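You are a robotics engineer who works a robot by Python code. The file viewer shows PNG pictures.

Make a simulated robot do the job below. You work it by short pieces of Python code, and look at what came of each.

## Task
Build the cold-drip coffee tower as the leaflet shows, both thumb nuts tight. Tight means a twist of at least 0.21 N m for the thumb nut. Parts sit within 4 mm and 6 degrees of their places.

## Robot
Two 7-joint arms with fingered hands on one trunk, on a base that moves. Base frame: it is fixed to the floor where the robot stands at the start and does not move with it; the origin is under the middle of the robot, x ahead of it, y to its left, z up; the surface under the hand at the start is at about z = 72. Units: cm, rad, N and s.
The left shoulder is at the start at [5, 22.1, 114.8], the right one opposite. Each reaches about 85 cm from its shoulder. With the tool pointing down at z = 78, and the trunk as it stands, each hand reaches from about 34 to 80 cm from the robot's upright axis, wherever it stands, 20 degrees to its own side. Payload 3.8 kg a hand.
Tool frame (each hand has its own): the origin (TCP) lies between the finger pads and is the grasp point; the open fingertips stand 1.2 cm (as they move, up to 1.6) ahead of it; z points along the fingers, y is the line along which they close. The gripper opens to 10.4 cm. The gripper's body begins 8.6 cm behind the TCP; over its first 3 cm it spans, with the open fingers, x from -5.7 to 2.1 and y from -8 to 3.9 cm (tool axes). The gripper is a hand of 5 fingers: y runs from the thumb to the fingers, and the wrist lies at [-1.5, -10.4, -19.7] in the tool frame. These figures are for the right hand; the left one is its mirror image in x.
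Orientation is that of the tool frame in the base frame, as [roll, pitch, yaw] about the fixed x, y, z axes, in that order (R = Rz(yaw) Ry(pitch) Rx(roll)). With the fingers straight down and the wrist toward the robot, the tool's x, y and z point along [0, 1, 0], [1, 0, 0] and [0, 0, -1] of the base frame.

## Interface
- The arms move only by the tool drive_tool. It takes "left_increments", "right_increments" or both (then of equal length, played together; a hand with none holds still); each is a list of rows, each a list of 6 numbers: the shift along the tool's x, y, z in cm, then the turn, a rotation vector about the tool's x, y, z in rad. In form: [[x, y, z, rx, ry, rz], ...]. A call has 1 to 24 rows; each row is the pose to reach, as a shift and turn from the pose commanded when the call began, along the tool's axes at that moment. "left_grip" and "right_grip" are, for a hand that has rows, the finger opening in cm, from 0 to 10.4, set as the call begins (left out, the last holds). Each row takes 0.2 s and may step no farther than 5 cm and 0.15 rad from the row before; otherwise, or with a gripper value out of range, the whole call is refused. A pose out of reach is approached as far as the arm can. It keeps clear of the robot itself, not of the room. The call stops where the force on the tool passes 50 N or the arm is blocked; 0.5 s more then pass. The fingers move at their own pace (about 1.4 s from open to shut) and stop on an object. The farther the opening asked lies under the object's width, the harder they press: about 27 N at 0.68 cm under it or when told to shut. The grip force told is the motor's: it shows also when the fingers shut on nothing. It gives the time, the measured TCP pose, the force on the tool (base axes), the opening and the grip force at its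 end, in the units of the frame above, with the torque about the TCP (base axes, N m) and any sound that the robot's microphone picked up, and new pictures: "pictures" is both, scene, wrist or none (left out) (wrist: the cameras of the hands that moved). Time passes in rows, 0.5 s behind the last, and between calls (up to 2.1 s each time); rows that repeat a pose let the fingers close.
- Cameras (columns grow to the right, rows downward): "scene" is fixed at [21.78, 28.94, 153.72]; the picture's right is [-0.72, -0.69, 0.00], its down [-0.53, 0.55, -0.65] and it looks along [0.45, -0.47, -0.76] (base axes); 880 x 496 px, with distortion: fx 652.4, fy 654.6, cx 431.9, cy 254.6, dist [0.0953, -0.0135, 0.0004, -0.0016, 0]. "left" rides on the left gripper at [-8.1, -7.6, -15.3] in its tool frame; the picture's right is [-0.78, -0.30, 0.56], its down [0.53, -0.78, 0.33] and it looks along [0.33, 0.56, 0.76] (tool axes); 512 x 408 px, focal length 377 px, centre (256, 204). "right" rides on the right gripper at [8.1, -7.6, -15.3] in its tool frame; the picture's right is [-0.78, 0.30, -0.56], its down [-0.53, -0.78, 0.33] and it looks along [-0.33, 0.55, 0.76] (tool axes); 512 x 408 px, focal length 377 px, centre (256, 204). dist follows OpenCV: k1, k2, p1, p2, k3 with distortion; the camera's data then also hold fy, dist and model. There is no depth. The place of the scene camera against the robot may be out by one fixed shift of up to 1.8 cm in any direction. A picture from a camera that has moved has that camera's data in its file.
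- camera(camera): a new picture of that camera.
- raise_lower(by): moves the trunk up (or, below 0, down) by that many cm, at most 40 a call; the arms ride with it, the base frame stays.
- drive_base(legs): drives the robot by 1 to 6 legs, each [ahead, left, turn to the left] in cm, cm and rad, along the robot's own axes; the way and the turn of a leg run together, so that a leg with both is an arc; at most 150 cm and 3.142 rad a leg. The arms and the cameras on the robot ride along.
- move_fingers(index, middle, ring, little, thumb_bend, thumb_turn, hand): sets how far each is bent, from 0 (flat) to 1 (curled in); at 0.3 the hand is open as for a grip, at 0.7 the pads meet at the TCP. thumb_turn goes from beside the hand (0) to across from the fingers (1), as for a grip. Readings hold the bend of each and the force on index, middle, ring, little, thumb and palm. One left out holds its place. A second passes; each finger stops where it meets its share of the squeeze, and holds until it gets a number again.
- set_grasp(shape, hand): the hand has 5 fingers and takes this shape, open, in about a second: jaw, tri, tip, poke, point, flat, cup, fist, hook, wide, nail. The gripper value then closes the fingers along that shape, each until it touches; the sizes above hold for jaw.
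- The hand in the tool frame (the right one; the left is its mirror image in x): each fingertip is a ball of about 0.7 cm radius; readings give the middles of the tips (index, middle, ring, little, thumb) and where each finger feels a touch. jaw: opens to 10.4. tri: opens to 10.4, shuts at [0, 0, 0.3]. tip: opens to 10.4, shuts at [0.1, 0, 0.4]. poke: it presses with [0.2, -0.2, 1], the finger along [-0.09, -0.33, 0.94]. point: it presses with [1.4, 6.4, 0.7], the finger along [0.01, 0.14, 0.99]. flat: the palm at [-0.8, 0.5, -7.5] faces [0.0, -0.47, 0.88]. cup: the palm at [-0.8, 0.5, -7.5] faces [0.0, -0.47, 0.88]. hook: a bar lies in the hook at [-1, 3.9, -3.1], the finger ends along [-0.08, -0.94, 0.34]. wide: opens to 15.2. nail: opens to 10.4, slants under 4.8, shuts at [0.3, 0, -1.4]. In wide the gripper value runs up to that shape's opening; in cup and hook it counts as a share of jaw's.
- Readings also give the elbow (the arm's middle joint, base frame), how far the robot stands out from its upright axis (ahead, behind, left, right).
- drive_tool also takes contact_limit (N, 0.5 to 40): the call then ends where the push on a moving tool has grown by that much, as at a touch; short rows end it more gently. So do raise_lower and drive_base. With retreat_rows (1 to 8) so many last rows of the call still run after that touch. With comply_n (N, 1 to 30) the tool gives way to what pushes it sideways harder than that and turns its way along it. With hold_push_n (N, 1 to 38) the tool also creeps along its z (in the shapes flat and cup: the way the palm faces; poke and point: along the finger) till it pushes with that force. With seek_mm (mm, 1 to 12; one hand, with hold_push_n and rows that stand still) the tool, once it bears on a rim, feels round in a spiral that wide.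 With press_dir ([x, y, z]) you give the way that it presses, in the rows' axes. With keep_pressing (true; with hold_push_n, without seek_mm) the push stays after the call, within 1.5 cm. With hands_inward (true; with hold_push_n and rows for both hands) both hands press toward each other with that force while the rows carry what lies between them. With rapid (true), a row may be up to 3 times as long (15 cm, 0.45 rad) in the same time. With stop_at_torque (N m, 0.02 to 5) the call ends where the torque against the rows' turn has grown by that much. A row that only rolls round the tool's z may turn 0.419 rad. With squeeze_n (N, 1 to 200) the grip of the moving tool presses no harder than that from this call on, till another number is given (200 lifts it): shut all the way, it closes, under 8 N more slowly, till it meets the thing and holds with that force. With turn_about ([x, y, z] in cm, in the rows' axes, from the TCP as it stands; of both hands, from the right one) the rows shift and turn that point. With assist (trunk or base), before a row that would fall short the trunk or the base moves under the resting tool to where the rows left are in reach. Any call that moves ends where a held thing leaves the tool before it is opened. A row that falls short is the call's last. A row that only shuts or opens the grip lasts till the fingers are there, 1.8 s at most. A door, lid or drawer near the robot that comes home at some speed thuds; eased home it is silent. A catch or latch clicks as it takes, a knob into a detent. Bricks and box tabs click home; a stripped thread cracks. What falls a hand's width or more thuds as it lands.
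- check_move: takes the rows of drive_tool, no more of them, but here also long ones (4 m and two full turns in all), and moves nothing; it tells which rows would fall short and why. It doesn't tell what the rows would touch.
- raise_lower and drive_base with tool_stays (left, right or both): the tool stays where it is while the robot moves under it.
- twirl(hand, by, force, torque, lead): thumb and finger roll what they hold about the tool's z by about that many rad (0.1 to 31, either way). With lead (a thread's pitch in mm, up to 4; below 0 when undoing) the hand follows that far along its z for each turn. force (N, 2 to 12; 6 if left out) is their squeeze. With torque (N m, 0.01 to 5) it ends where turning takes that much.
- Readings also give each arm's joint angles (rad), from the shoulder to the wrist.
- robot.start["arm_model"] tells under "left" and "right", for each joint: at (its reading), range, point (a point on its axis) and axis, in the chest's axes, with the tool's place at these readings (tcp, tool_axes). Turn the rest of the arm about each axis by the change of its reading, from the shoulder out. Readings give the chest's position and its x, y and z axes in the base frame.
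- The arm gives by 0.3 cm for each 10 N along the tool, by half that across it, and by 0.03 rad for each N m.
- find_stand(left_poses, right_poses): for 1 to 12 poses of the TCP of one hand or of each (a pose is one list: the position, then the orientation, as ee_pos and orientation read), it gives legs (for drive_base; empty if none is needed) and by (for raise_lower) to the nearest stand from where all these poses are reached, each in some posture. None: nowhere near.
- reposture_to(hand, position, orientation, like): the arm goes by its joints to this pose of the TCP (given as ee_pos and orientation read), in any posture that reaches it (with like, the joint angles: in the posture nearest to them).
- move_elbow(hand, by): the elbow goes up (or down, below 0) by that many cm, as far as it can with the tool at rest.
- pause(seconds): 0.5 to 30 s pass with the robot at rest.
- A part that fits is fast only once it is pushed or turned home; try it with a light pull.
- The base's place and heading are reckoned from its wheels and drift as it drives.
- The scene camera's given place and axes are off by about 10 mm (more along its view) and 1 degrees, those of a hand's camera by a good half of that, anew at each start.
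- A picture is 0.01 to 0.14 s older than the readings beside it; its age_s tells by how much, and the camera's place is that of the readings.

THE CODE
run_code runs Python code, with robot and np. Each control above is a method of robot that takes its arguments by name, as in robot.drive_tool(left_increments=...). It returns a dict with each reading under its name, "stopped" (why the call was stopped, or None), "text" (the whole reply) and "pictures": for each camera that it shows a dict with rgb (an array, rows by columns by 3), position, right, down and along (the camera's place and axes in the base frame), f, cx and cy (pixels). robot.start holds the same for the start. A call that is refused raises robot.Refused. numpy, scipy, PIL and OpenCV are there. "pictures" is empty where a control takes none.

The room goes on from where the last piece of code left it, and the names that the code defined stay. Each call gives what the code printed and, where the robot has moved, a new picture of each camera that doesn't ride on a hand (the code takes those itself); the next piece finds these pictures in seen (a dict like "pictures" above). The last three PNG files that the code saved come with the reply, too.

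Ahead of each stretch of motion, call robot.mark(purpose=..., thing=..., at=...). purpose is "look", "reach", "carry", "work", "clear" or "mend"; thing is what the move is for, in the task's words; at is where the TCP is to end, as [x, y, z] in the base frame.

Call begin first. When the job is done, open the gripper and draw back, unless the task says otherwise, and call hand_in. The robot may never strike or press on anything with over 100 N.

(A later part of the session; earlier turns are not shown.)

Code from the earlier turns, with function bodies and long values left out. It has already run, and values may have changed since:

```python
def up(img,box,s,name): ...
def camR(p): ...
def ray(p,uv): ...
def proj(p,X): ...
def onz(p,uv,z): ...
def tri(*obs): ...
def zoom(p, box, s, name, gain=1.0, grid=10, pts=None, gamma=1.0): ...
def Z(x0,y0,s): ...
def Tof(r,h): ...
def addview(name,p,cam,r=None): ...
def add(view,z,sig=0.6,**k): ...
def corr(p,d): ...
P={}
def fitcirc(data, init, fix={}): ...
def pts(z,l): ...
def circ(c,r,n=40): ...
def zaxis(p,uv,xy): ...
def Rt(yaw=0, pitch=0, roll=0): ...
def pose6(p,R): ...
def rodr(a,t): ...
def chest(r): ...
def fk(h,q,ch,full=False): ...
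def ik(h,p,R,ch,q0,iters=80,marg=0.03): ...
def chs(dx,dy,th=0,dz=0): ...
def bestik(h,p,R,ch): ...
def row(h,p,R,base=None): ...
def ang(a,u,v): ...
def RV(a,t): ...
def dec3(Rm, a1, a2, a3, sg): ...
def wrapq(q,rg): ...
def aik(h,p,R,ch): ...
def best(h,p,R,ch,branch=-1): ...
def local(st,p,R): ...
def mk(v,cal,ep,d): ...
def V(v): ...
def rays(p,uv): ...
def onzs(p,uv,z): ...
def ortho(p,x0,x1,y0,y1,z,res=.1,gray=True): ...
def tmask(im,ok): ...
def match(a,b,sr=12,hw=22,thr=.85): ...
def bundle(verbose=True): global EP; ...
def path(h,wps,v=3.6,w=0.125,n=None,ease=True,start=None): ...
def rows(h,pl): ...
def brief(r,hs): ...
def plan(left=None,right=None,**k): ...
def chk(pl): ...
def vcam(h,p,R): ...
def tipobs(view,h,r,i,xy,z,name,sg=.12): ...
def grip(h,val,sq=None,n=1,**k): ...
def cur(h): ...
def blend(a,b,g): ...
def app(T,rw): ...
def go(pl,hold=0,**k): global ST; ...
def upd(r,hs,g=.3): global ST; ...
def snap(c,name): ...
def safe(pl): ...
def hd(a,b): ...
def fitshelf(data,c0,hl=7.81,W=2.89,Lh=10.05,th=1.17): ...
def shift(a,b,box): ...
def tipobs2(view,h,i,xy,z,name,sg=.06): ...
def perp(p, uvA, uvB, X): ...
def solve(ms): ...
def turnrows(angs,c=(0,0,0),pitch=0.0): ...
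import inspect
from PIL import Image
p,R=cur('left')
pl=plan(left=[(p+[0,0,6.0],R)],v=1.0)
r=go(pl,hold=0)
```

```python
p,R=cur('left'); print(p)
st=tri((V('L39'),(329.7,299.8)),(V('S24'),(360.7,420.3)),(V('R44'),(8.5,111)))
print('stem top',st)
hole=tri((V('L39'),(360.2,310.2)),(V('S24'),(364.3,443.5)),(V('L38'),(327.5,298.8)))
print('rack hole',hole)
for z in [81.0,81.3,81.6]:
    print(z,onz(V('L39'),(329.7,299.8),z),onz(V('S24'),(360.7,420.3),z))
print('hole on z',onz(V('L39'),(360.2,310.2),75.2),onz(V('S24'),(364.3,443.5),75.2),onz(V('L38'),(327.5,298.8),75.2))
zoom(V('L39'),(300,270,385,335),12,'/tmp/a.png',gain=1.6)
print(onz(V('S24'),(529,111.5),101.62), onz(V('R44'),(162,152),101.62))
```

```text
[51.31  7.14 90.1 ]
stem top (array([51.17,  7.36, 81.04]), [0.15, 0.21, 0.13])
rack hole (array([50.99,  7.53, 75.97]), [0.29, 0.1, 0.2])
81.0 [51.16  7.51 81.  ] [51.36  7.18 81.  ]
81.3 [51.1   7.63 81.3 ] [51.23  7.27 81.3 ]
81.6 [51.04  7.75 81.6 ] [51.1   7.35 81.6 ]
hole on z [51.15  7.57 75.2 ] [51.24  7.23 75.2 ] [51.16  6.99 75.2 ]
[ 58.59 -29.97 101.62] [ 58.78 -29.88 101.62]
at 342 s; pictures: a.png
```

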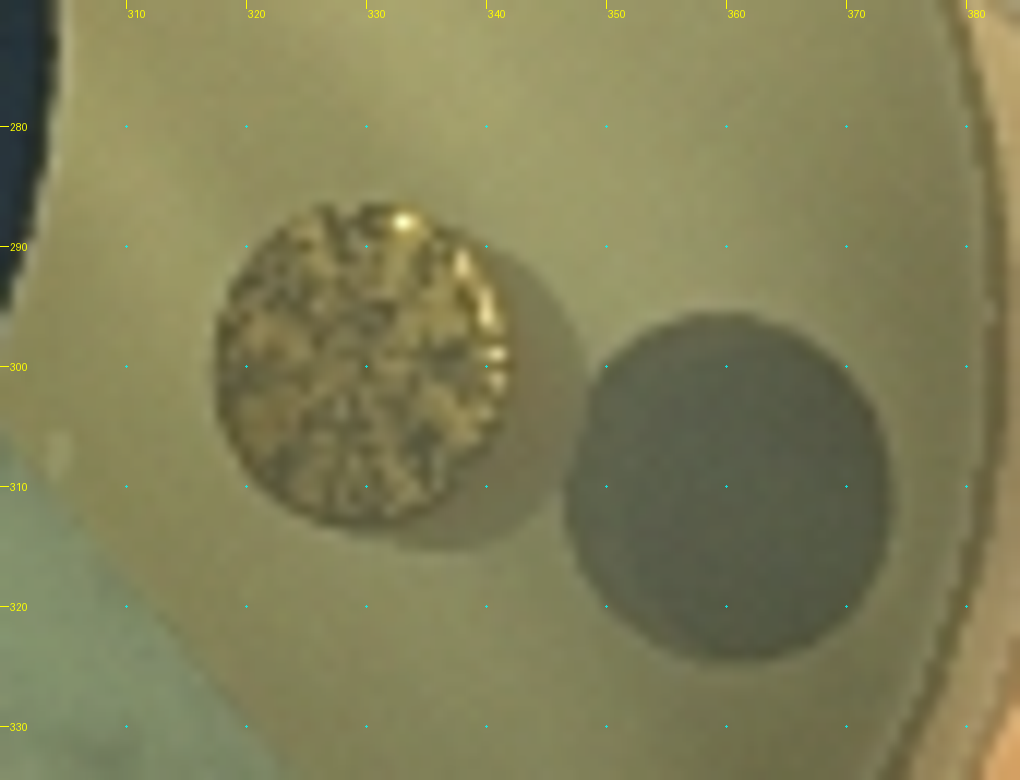

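```python
W=[(np.array([52.3,3.0,105.0]),Rt(-88)),(np.array([54.8,-9.0,116.5]),Rt(-56)),(np.array([57.8,-22.0,118.0]),Rt(-31)),(np.array([58.9,-29.9,116.3]),Rt(-20)),(np.array([58.9,-29.9,114.5]),Rt(-20))]
pp=path('left',W,v=3.2,w=0.11)
for q,Rq in pp:
    print(np.round(q,1), round(np.degrees(np.arctan2(Rq[1,1],Rq[0,1])),1))
pl=plan(left=W,v=3.2,w=0.11)
print(len(pl['left_increments']))
print(safe(pl))
```

```text
[51.4  7.  91.6] -108.3
[51.5  6.6 94.4] -105.0
[51.6  5.9 97.4] -101.0
[ 51.8   5.  100.3] -96.5
[ 52.1   3.9 103.1] -91.6
[ 52.4   2.5 105.9] -86.2
[ 52.7   0.9 108.5] -80.8
[ 53.1  -1.  110.8] -75.5
[ 53.6  -3.1 113. ] -70.0
[ 54.1  -5.5 114.9] -64.2
[ 54.6  -8.1 116.2] -58.1
[ 55.2 -10.8 116.9] -52.1
[ 55.9 -13.7 117.4] -46.0
[ 56.7 -16.6 117.7] -40.3
[ 57.3 -19.6 117.9] -34.9
[ 57.9 -22.7 118. ] -30.0
[ 58.3 -25.7 117.7] -25.6
[ 58.7 -28.7 117.2] -21.6
[ 58.9 -29.9 115.6] -20.0
[ 58.9 -29.9 114.5] -20.0
20
20 rows every row is in reach
True
at 342 s; pictures: scene
```

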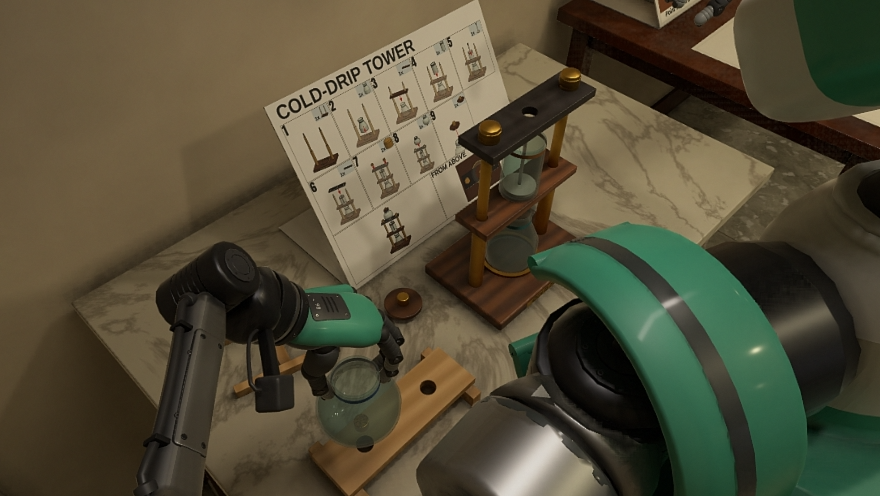

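```python
robot.mark(purpose='carry', thing='water bulb', at=[58.9,-29.9,110.5])
r=go(pl)
snap('left','L40'); snap('scene','S25'); snap('right','R45')
zoom(V('L40'),(200,190,420,400),5,'/tmp/a.png',gain=1.3)
zoom(V('S25'),(460,0,620,160),6,'/tmp/b.png',gain=1.3)
zoom(V('R45'),(110,20,290,220),5,'/tmp/c.png',gain=1.3)
```

```text
left reading-plan [-0.01  0.03  0.21] rot [0.004, -0.007, -0.005]
t 346.9 stopped: None
left [ 58.89 -29.87 114.71] yaw -20.3 z [0.007, 0.004, -1.0] F [-0.3, -0.4, -1.7] M [0.0, -0.02, -0.01] open 4.3 grip 12.1 ff [6.5, 6.2, 0.0, 0.1, 12.0, 0.0] elbow [54.2, 6.73, 126.54] q [2.126, 0.49, -1.45, 1.841, 1.375, -1.651, 1.347]
  > left_touch: [[-0.75, 2.4, 0.44], [0.55, 2.28, 0.38], -, -, [-0.1, -2.63, 0.27]]
  > left joints allow a turn about the tool's z of: [2.618, -1.745]
at 347 s; pictures: scene, a.png, b.png, c.png
```

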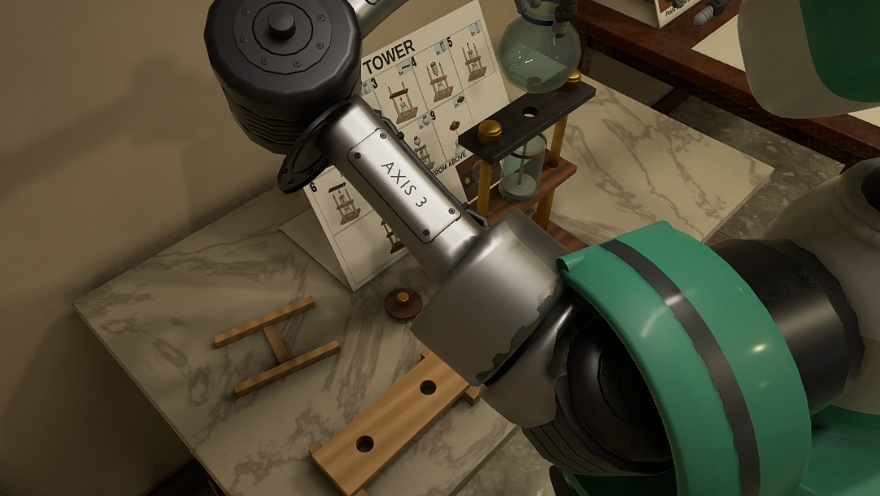

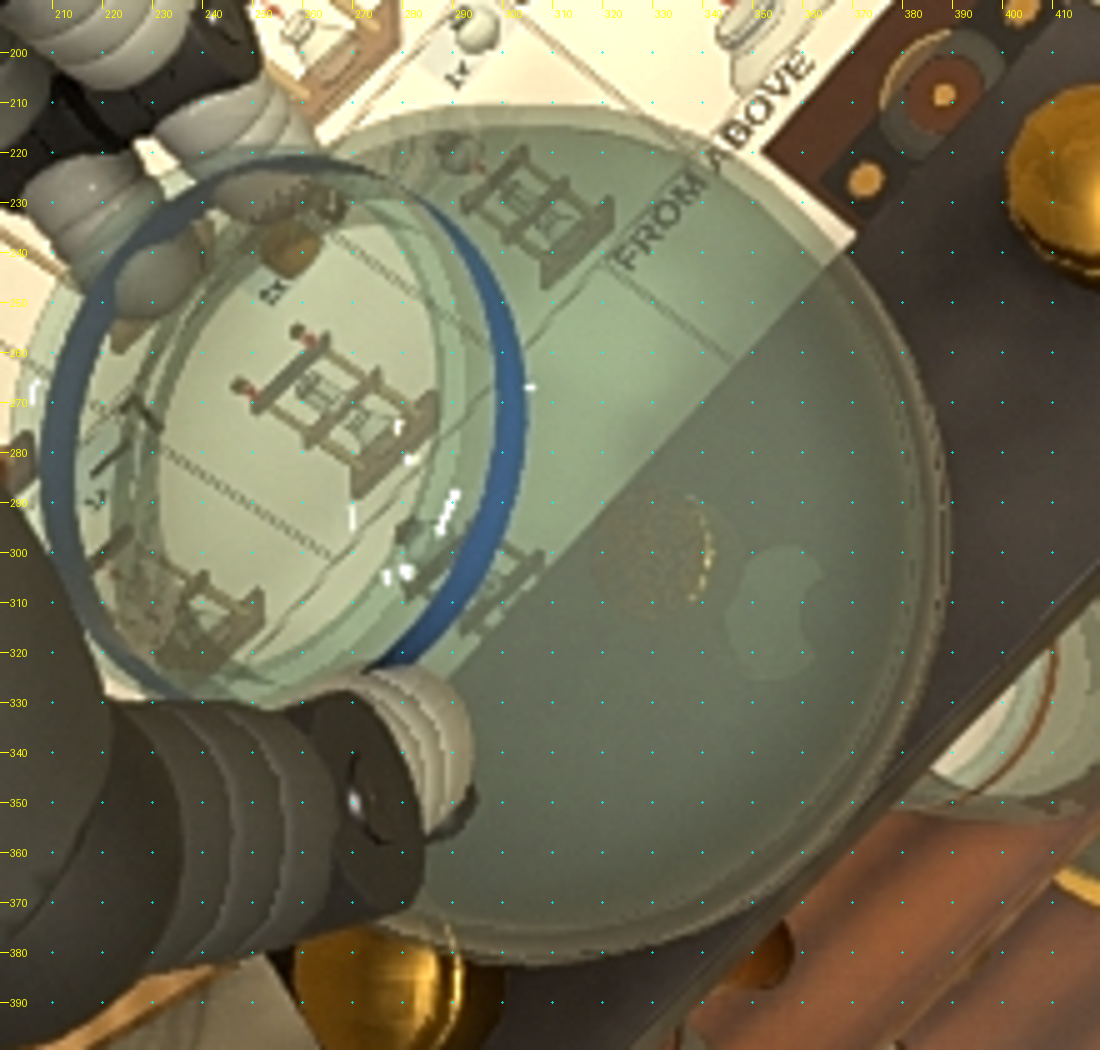

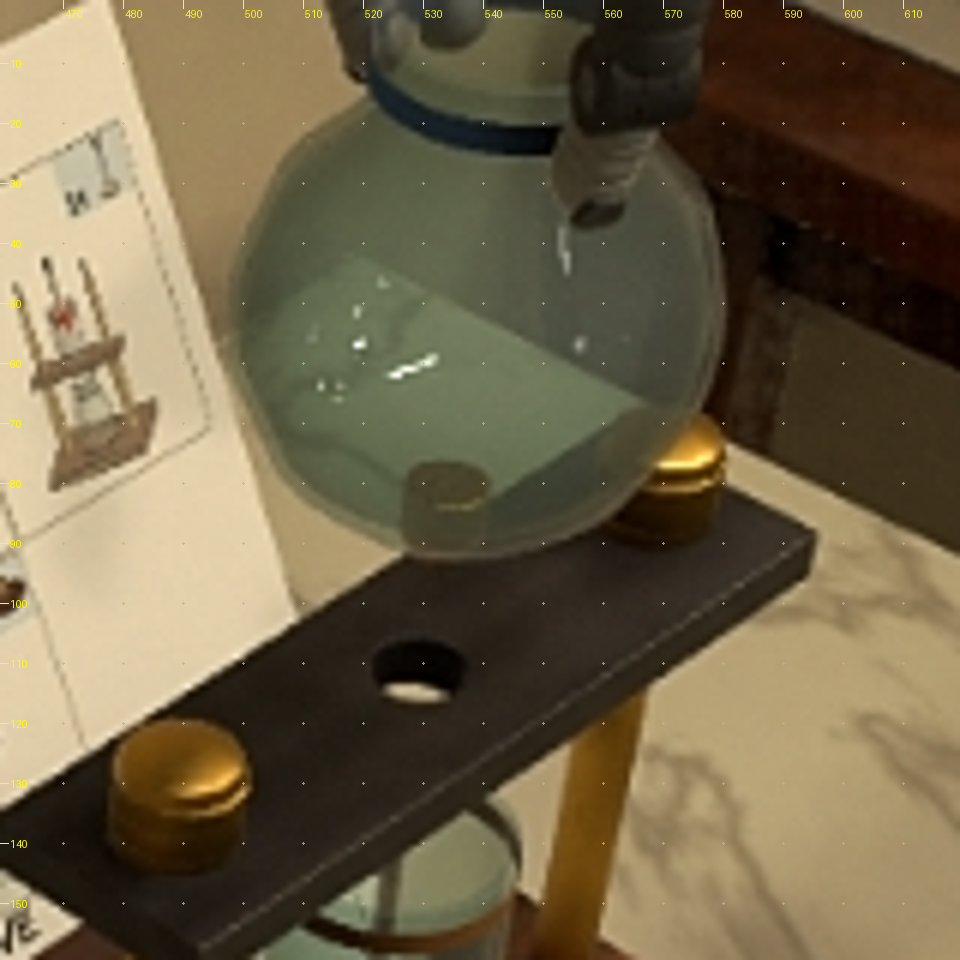

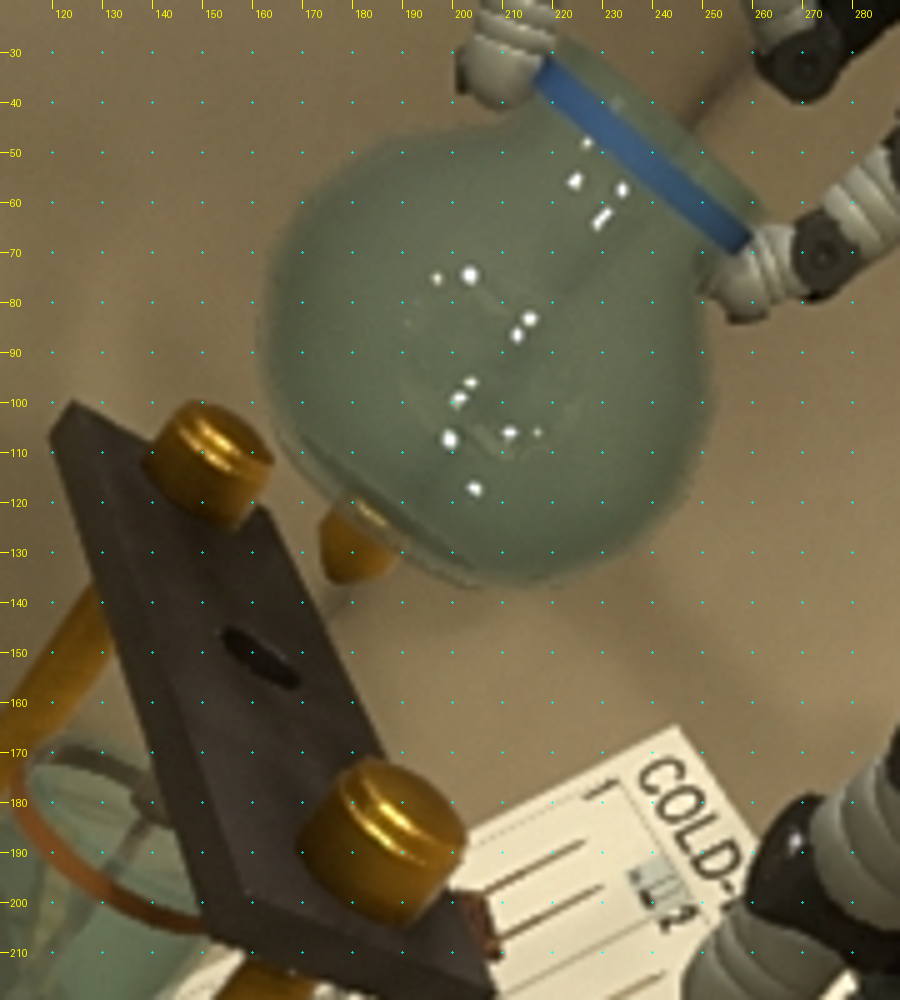

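```python
zoom(V('R45'),(145,110,205,165),16,'/tmp/a.png',gain=1.6)
zoom(V('S25'),(505,65,560,125),16,'/tmp/b.png',gain=1.6)
v=dict(V('L40')); im=v['rgb'].astype(float)
sub=im[275:340,305:385]; m=sub.mean((0,1)); v['rgb']=np.clip((im-m)*5+128,0,255).astype(np.uint8)
zoom(v,(305,275,385,340),12,'/tmp/c.png')
X=np.array([58.6,-30.0,103.0])
print(tri((V('R45'),(184,123)),(V('S25'),(534,80.3)),(V('L40'),(329.9,300.3))))
print(tri((V('R45'),(161.5,151)),(V('S25'),(529.3,111.3))))
print(solve([perp(V('R45'),(176.5,134),(161.5,151),X),perp(V('S25'),(534,80.3),(529.3,111.3),X)]))
```

```text
(array([ 58.71, -30.17, 105.88]), [0.12, 0.1, 0.08])
(array([ 58.57, -29.96, 101.71]), [0.04, 0.04])
  n [ 0.87 -0.49] off 0.21 zA 104.29 zB 101.74
  n [-0.84 -0.55] off 0.00 zA 106.13 zB 101.63
offset [ 0.13 -0.2 ] res [0. 0.]
[ 0.13 -0.2 ]
at 347 s; pictures: a.png, b.png, c.png
```

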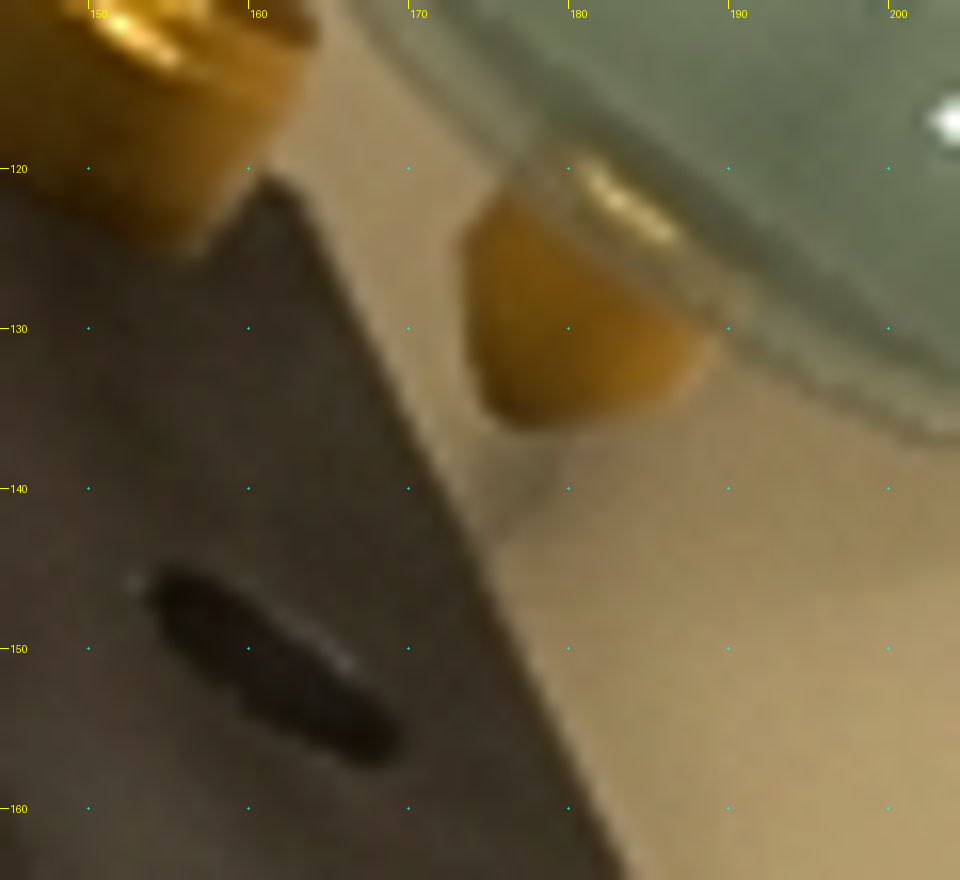

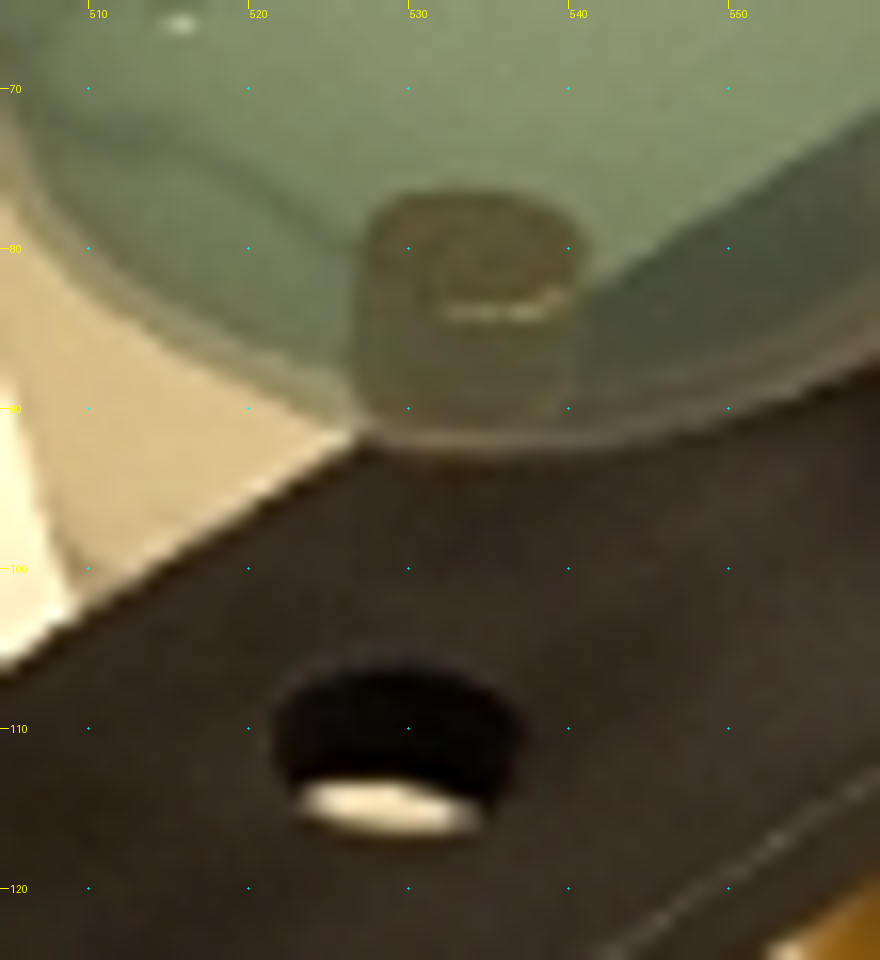

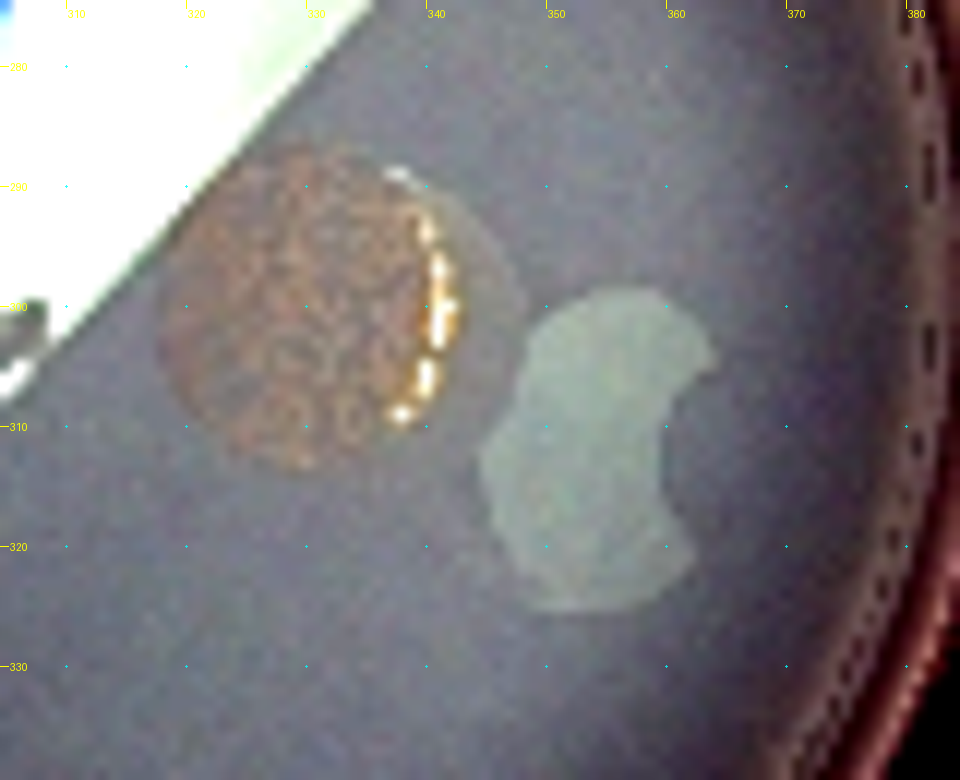

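```python
p,R=cur('left'); print(p)
q=p+[-0.13,0.2,0]
zs=[113.6,112.8,112.1,111.5,111.0,110.7,110.45,110.25,110.05]
pl={'left_increments':rows('left',[(np.array([q[0],q[1],z]),R) for z in zs])}
print(np.round(pl['left_increments'],2))
r=go(pl,contact_limit=3.0)
snap('left','L41'); snap('scene','S26'); snap('right','R46')
zoom(V('L41'),(200,190,420,400),5,'/tmp/a.png',gain=1.3)
zoom(V('S26'),(460,0,620,160),6,'/tmp/b.png',gain=1.3)
zoom(V('R46'),(110,20,290,220),5,'/tmp/c.png',gain=1.3)
```

```text
[ 58.89 -29.88 114.62]
[[ 0.14 -0.19  1.02  0.    0.    0.  ]
 [ 0.14 -0.2   1.82  0.    0.    0.  ]
 [ 0.13 -0.2   2.52  0.    0.    0.  ]
 [ 0.13 -0.2   3.12  0.    0.    0.  ]
 [ 0.13 -0.2   3.62  0.    0.    0.  ]
 [ 0.13 -0.2   3.92  0.    0.    0.  ]
 [ 0.13 -0.2   4.17  0.    0.    0.  ]
 [ 0.13 -0.2   4.37  0.    0.    0.  ]
 [ 0.13 -0.2   4.57  0.    0.    0.  ]]
left reading-plan [ 0.13 -0.16  0.32] rot [0.002, -0.003, -0.002]
t 349.8 stopped: stopped in row 9 (left hand): the force on the tool changed by as much as was asked; the commanded pose now lies on the row's line, as far along as the tool got
left [ 58.89 -29.84 110.37] yaw -20.3 z [0.007, 0.004, -1.0] F [0.1, -0.5, -1.2] M [0.02, 0.01, 0.01] open 4.3 grip 12.3 ff [6.4, 6.7, 0.0, 0.0, 12.2, 0.0] elbow [54.8, 7.19, 124.93] q [2.056, 0.513, -1.491, 1.922, 1.3, -1.611, 1.407]
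  > left_touch: [[-0.84, 2.42, 0.44], [0.63, 2.32, 0.37], -, -, [-0.02, -2.66, 0.26]]
  > left joints allow a turn about the tool's z of: [2.967, -2.094]
  > stopped in row 9 (left hand): the force on the tool changed by as much as was asked; the commanded pose now lies on the row's line, as far along as the tool got
at 350 s; pictures: scene, a.png, b.png, c.png
```

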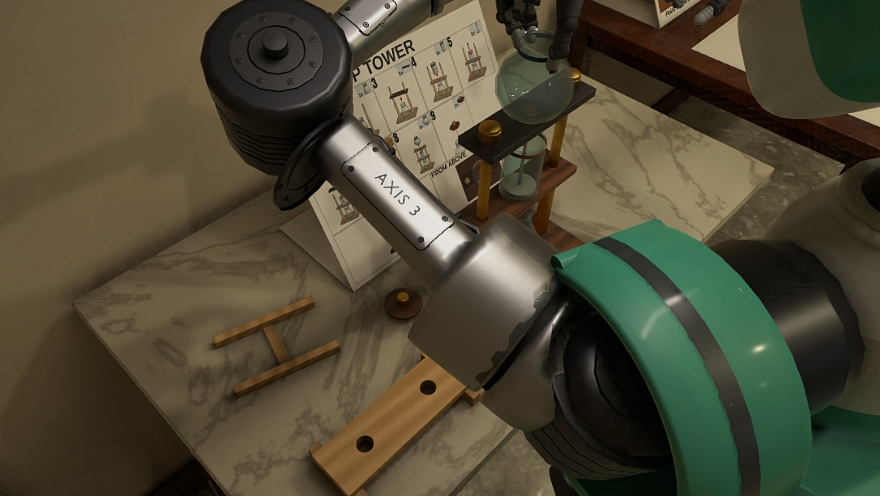

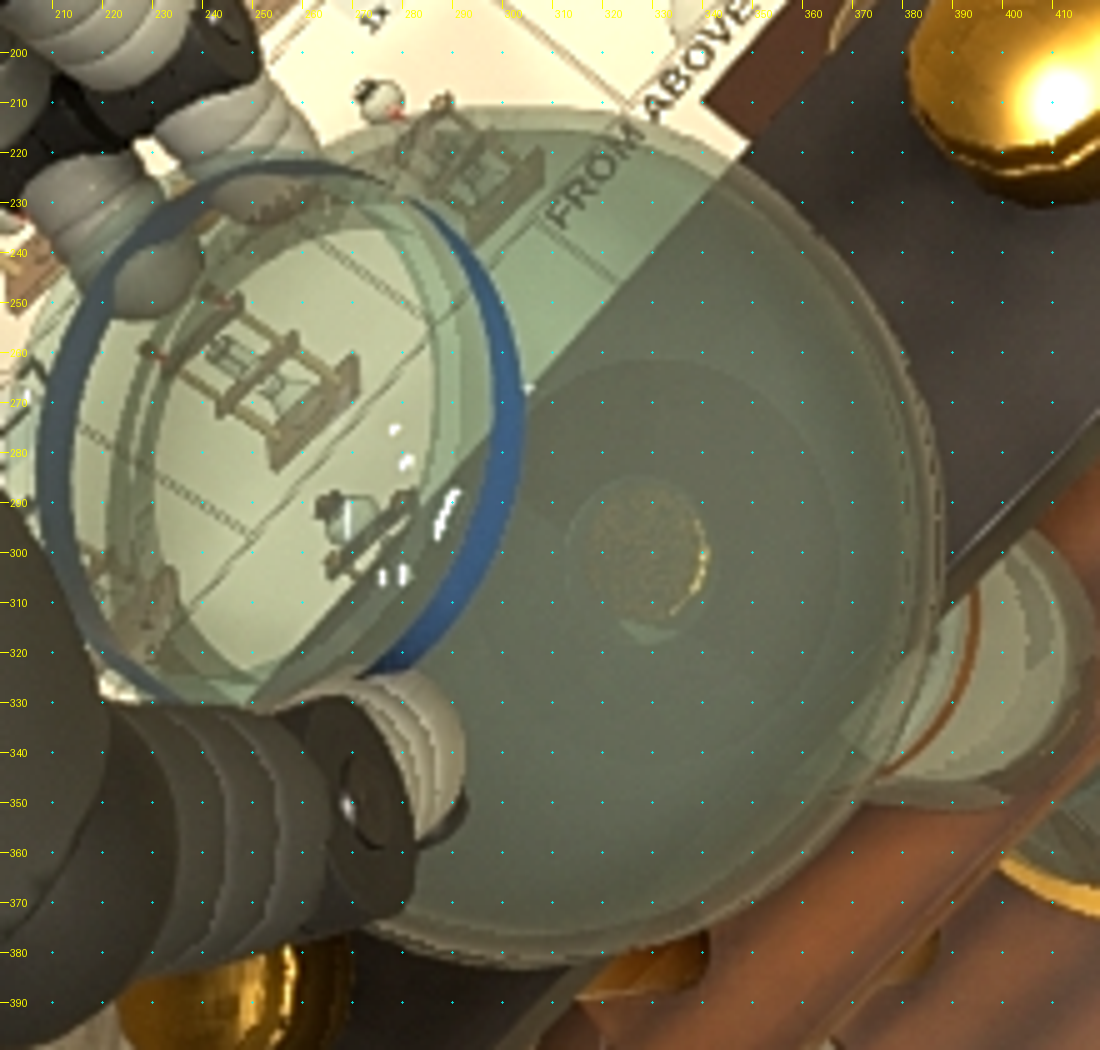

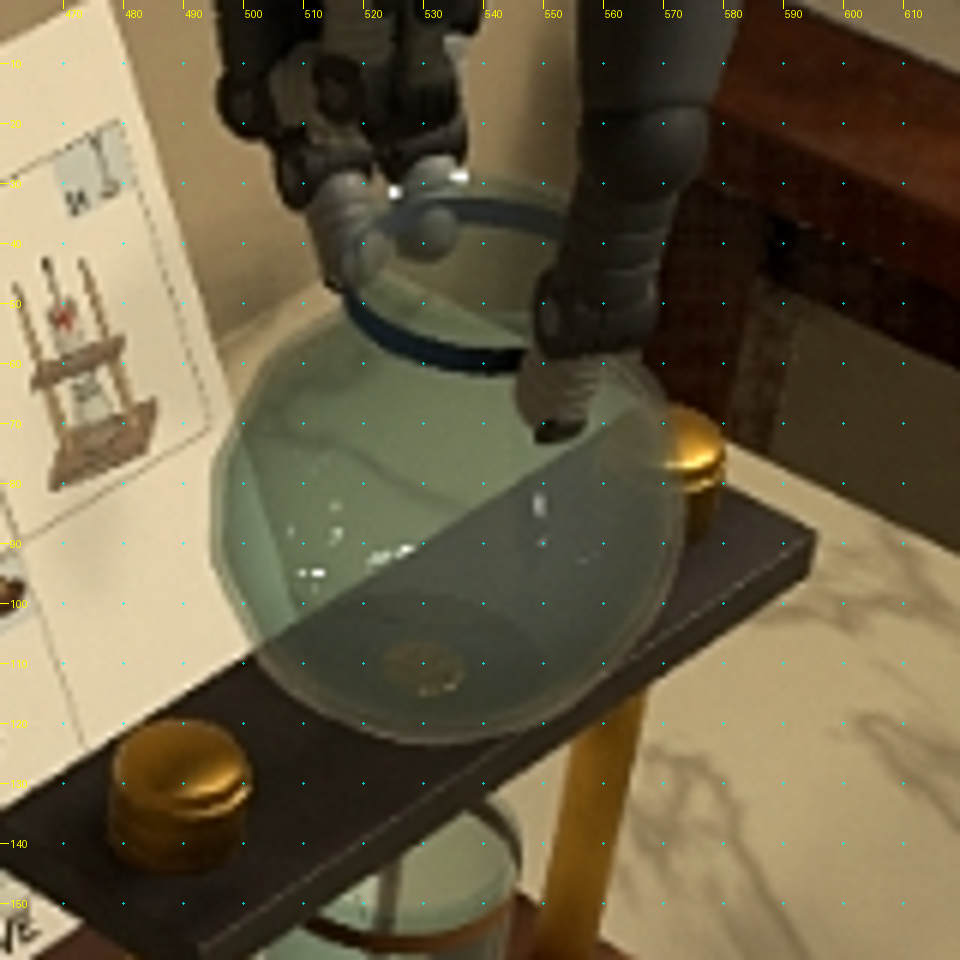

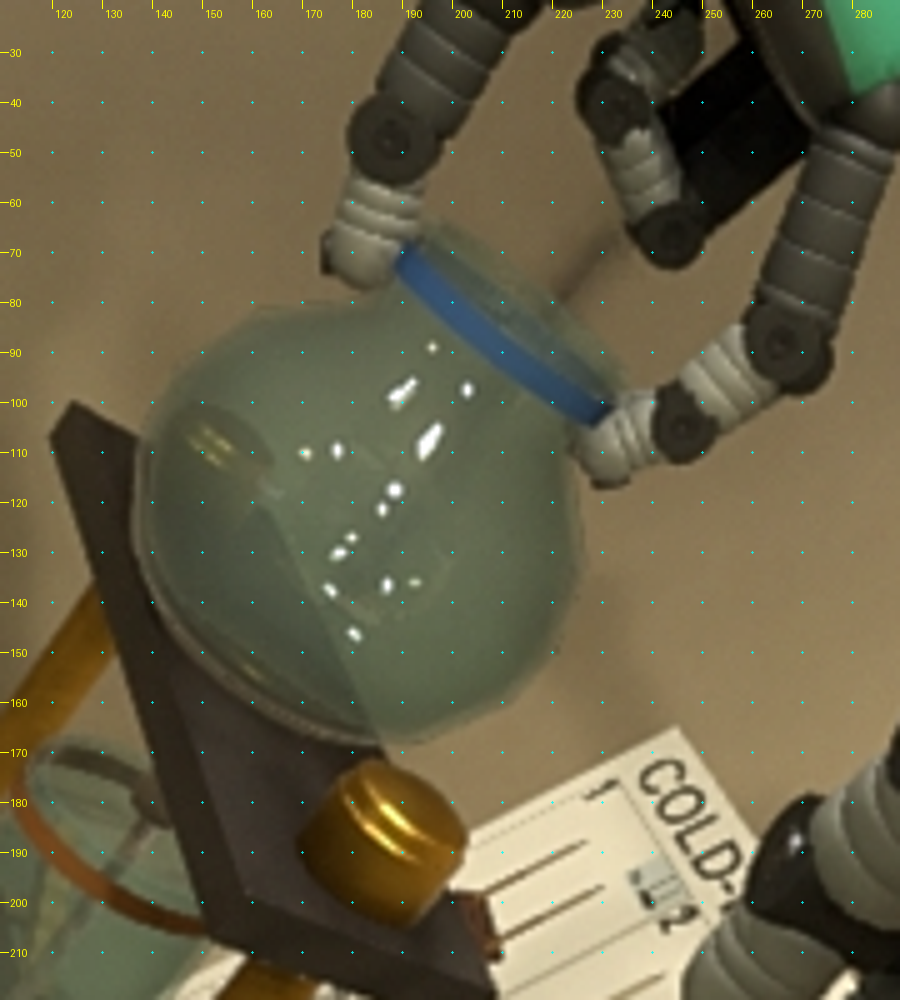

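```python
print({k:np.round(P[k],1) for k in ['Bfl','Bnl','bfl','bnl','dfl','dnl','leaf']})
p,R=cur('left'); print(p)
W=[(p+[0,0,4.3],R),(np.array([60.3,-23.0,116.3]),Rt(-32)),(np.array([63.4,-13.5,111.0]),Rt(-53)),(np.array([64.3,-12.0,98.0]),Rt(-60)),(np.array([64.4,-12.2,79.0]),Rt(-60))]
pp=[(p,R),(p,R),(p+[0,0,1.3],R),(p+[0,0,3.2],R)]+path('left',[(p+[0.2,1.0,5.0],R)]+W[1:],v=3.4,w=0.11,start=(p+[0,0,3.2],R))
for q,Rq in pp:
    print(np.round(q,1), round(np.degrees(np.arctan2(Rq[1,1],Rq[0,1])),1))
pl={'left_increments':rows('left',pp)}
print(len(pp)); print(safe(pl))
```

```text
{'Bfl': array([ 66.5, -19.3,  74.2]), 'Bnl': array([ 50.8, -18.9,  74.2]), 'bfl': array([81.5,  1. , 74.8]), 'bnl': array([62.4,  6.7, 74.8]), 'dfl': array([83.9,  9.1, 74.8]), 'dnl': array([64.8, 14.7, 74.8]), 'leaf': array([71.9, -8.8, 72.5])}
[ 58.89 -29.84 110.37]
[ 58.9 -29.8 110.4] -20.3
[ 58.9 -29.8 110.4] -20.3
[ 58.9 -29.8 111.7] -20.3
[ 58.9 -29.8 113.6] -20.3
[ 59.  -29.2 115. ] -20.3
[ 59.5 -26.6 116. ] -23.6
[ 60.  -24.1 116.3] -29.6
[ 60.8 -21.3 116.1] -35.5
[ 61.6 -18.4 115.1] -41.5
[ 62.5 -15.8 113.6] -47.3
[ 63.3 -13.6 111.3] -52.5
[ 63.8 -12.9 108.2] -55.8
[ 64.  -12.4 105.1] -57.9
[ 64.2 -12.1 101.9] -59.3
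[ 64.3 -12.   98.6] -60.0
[ 64.3 -12.   95.4] -60.0
[ 64.4 -12.   92.2] -60.0
[ 64.4 -12.   89. ] -60.0
[ 64.4 -12.1  85.8] -60.0
[ 64.4 -12.1  82.5] -60.0
[ 64.4 -12.2  80.1] -60.0
[ 64.4 -12.2  79. ] -60.0
22
22 rows every row is in reach
True
at 350 s; pictures: scene
```

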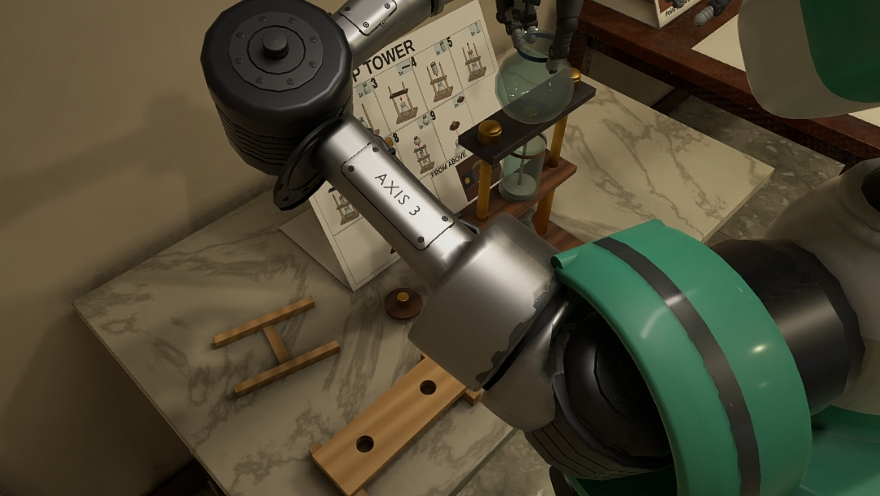

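```python
p,R=cur('left')
robot.mark(purpose='clear', thing='water bulb', at=[59.0,-29.2,115.0])
r=go({'left_increments':rows('left',pp[:5])},left_grip=7.0)
robot.mark(purpose='reach', thing='lid', at=[64.4,-12.25,74.7])
pl={'left_increments':rows('left',pp[5:])}
r=go(pl,left_grip=3.8)
snap('left','L42'); snap('scene','S27'); snap('right','R47')
zoom(V('L42'),(180,190,380,380),5,'/tmp/a.png',gain=1.3)
zoom(V('S27'),(340,200,480,340),7,'/tmp/b.png',gain=1.3)
zoom(V('R47'),(110,20,290,220),5,'/tmp/c.png',gain=1.3)
```

```text
left reading-plan [-0.23  0.05 -0.11] rot [-0.002, 0.001, 0.0]
t 352.2 stopped: None
left [ 58.79 -29.14 114.92] yaw -20.3 z [0.007, 0.002, -1.0] F [-0.4, -0.1, -0.3] M [-0.03, 0.01, 0.0] open 7.02 grip 0.0 ff [0.0, 0.0, 0.0, 0.0, 0.0, 0.0] elbow [54.25, 7.14, 126.35] q [2.108, 0.511, -1.422, 1.862, 1.368, -1.672, 1.34]
  > left joints allow a turn about the tool's z of: [2.618, -1.92]
left reading-plan [-0.23 -0.03 -0.21] rot [0.002, 0.002, 0.009]
t 356.0 stopped: None
left [ 64.17 -12.23  78.79] yaw -59.5 z [-0.002, 0.002, -1.0] F [0.1, -0.4, -0.9] M [-0.01, 0.01, 0.01] open 3.74 grip 0.0 ff [0.0, 0.0, 0.0, 0.0, 0.0, 0.1] elbow [47.17, 25.54, 110.17] q [1.297, 1.215, -1.634, 2.019, 1.03, -0.614, 0.333]
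  > left joints allow a turn about the tool's z of: [3.142, -2.618]
at 356 s; pictures: scene, a.png, b.png, c.png
```

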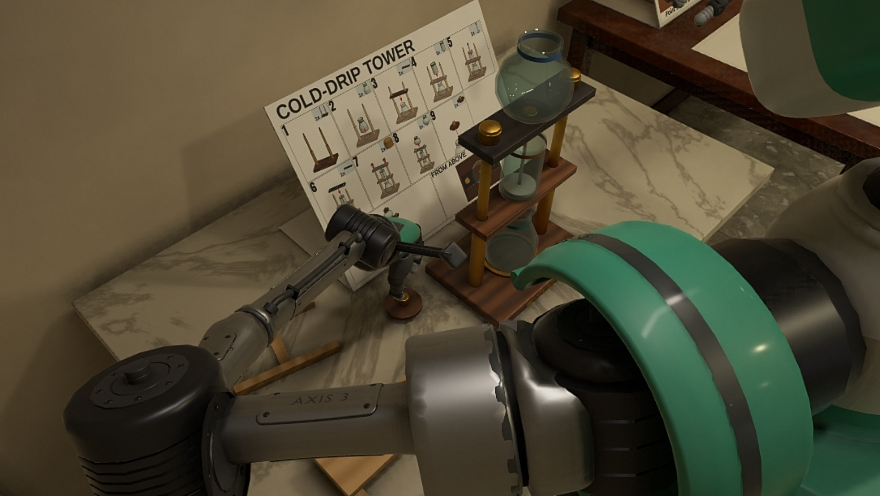

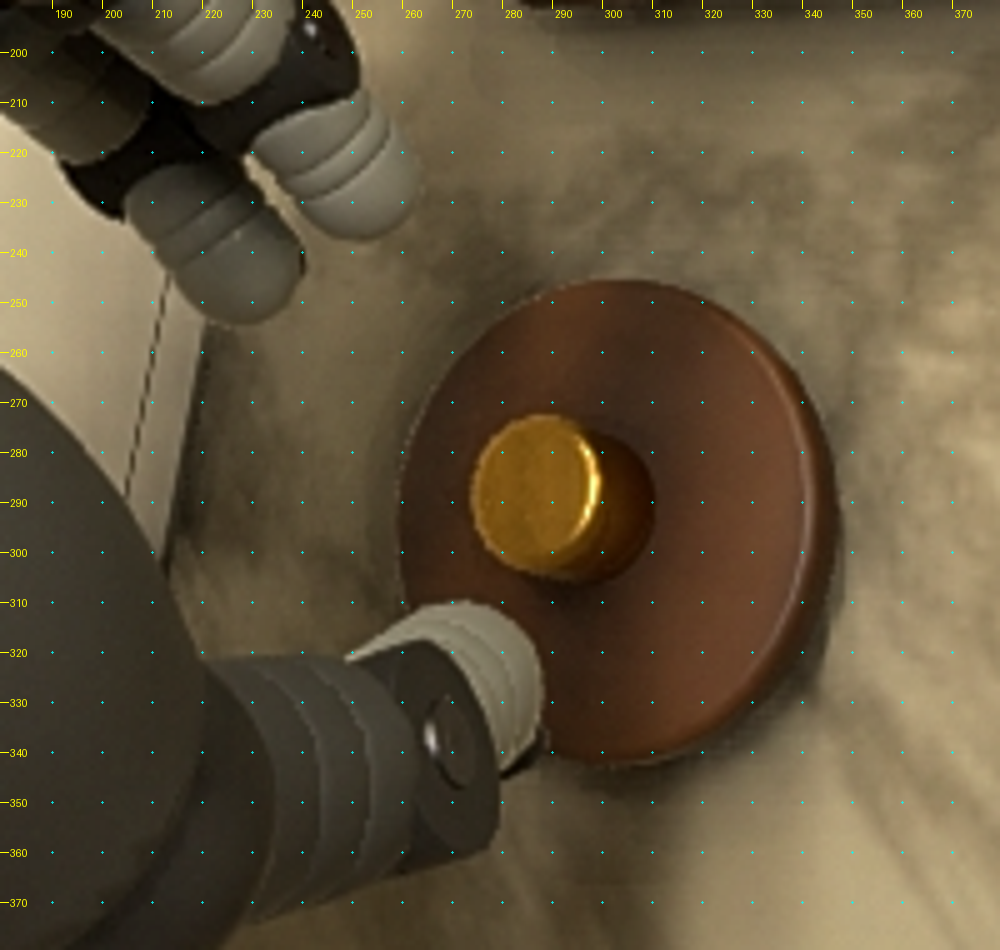

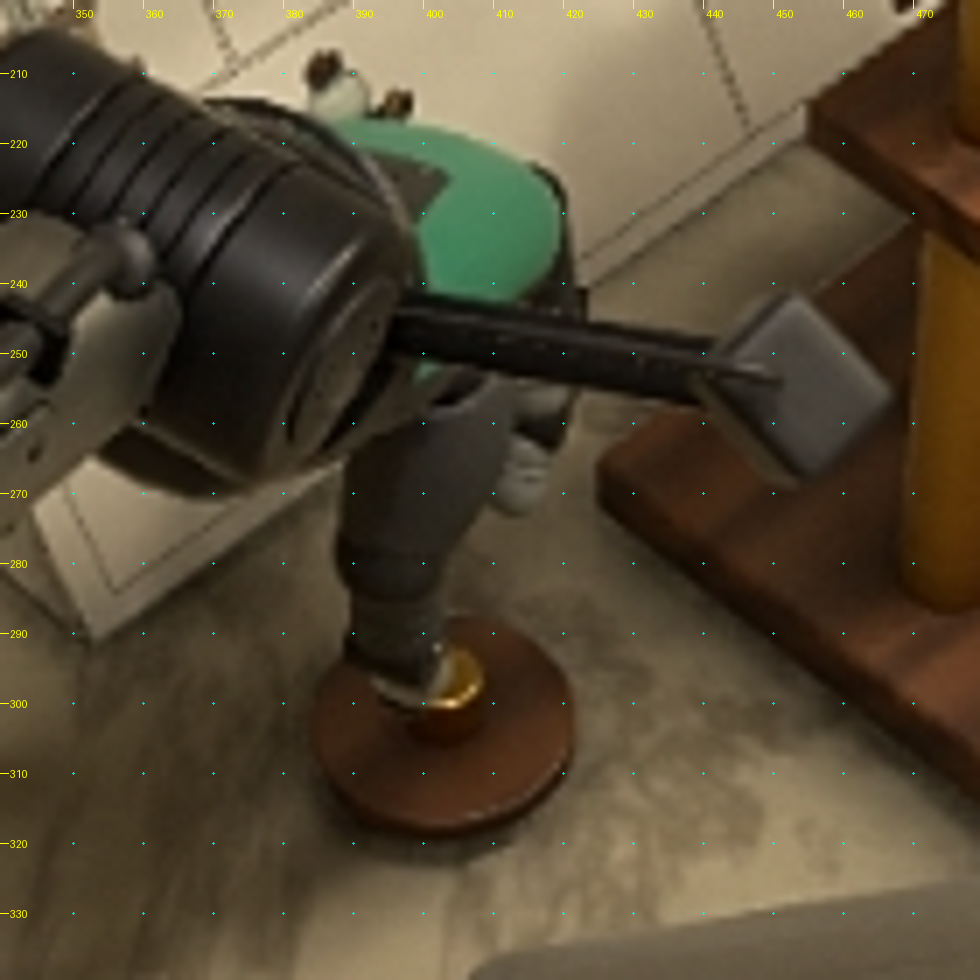

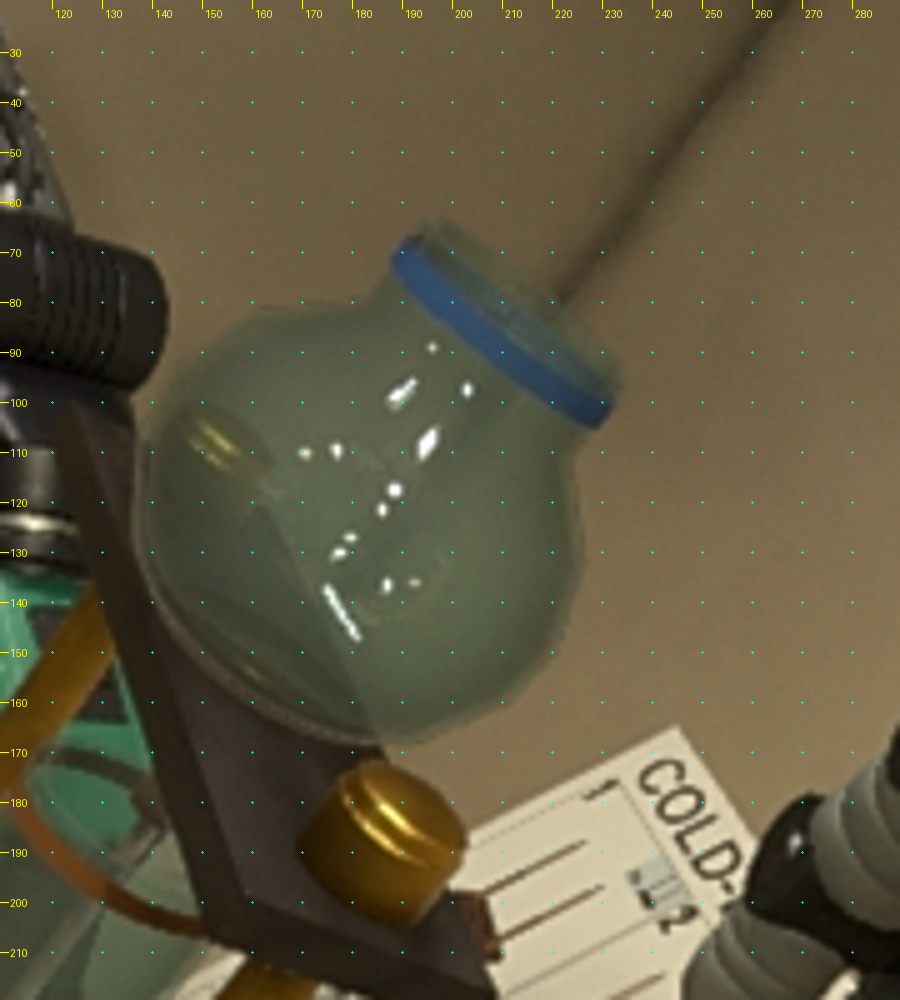

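```python
p,R=cur('left'); print(p)
print(tri((V('L42'),(286.7,288.3)),(V('S22'),(403,296.8))))
for z in [74.5,74.7,74.9]:
    print(z,onz(V('L42'),(286.7,288.3),z),onz(V('S22'),(403,296.8),z))
z5=Z(180,190,5)
disc=[z5(*u) for u in [(620,280),(520,305),(440,385),(402,470),(400,560),(600,760),(690,735),(760,670),(800,580),(812,490),(795,400),(740,325)]] if callable(z5) else None
print(disc)
a=np.array([onz(V('L42'),u,73.3) for u in disc])
A=np.c_[2*a[:,0],2*a[:,1],np.ones(len(a))]; s=np.linalg.lstsq(A,(a[:,:2]**2).sum(1),rcond=None)[0]; print(s[:2],np.sqrt(s[2]+s[0]**2+s[1]**2))
zoom(V('S22'),(378,280,430,328),18,'/tmp/b.png',gain=1.5,pts=None)
zoom(V('S27'),(490,15,590,130),9,'/tmp/c.png',gain=1.5,pts=None)
print([ (z,np.round(proj(V('L42'),np.array([p[0],p[1],z])),1)) for z in [74.7,73.3]])
```

```text
[ 64.27 -12.22  78.88]
(array([ 64.32, -12.2 ,  74.98]), [0.16, 0.16])
74.5 [ 64.78 -12.27  74.5 ] [ 64.4 -12.4  74.5]
74.7 [ 64.66 -12.25  74.7 ] [ 64.29 -12.29  74.7 ]
74.9 [ 64.55 -12.22  74.9 ] [ 64.18 -12.19  74.9 ]
[(303.5, 245.5), (283.5, 250.5), (267.5, 266.5), (259.9, 283.5), (259.5, 301.5), (299.5, 341.5), (317.5, 336.5), (331.5, 323.5), (339.5, 305.5), (341.9, 287.5), (338.5, 269.5), (327.5, 254.5)]
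[ 64.67 -12.29] 2.846191880424545
[(74.7, array([[292.5, 289.2]])), (73.3, array([[303.7, 292.8]]))]
at 356 s; pictures: b.png, c.png
```

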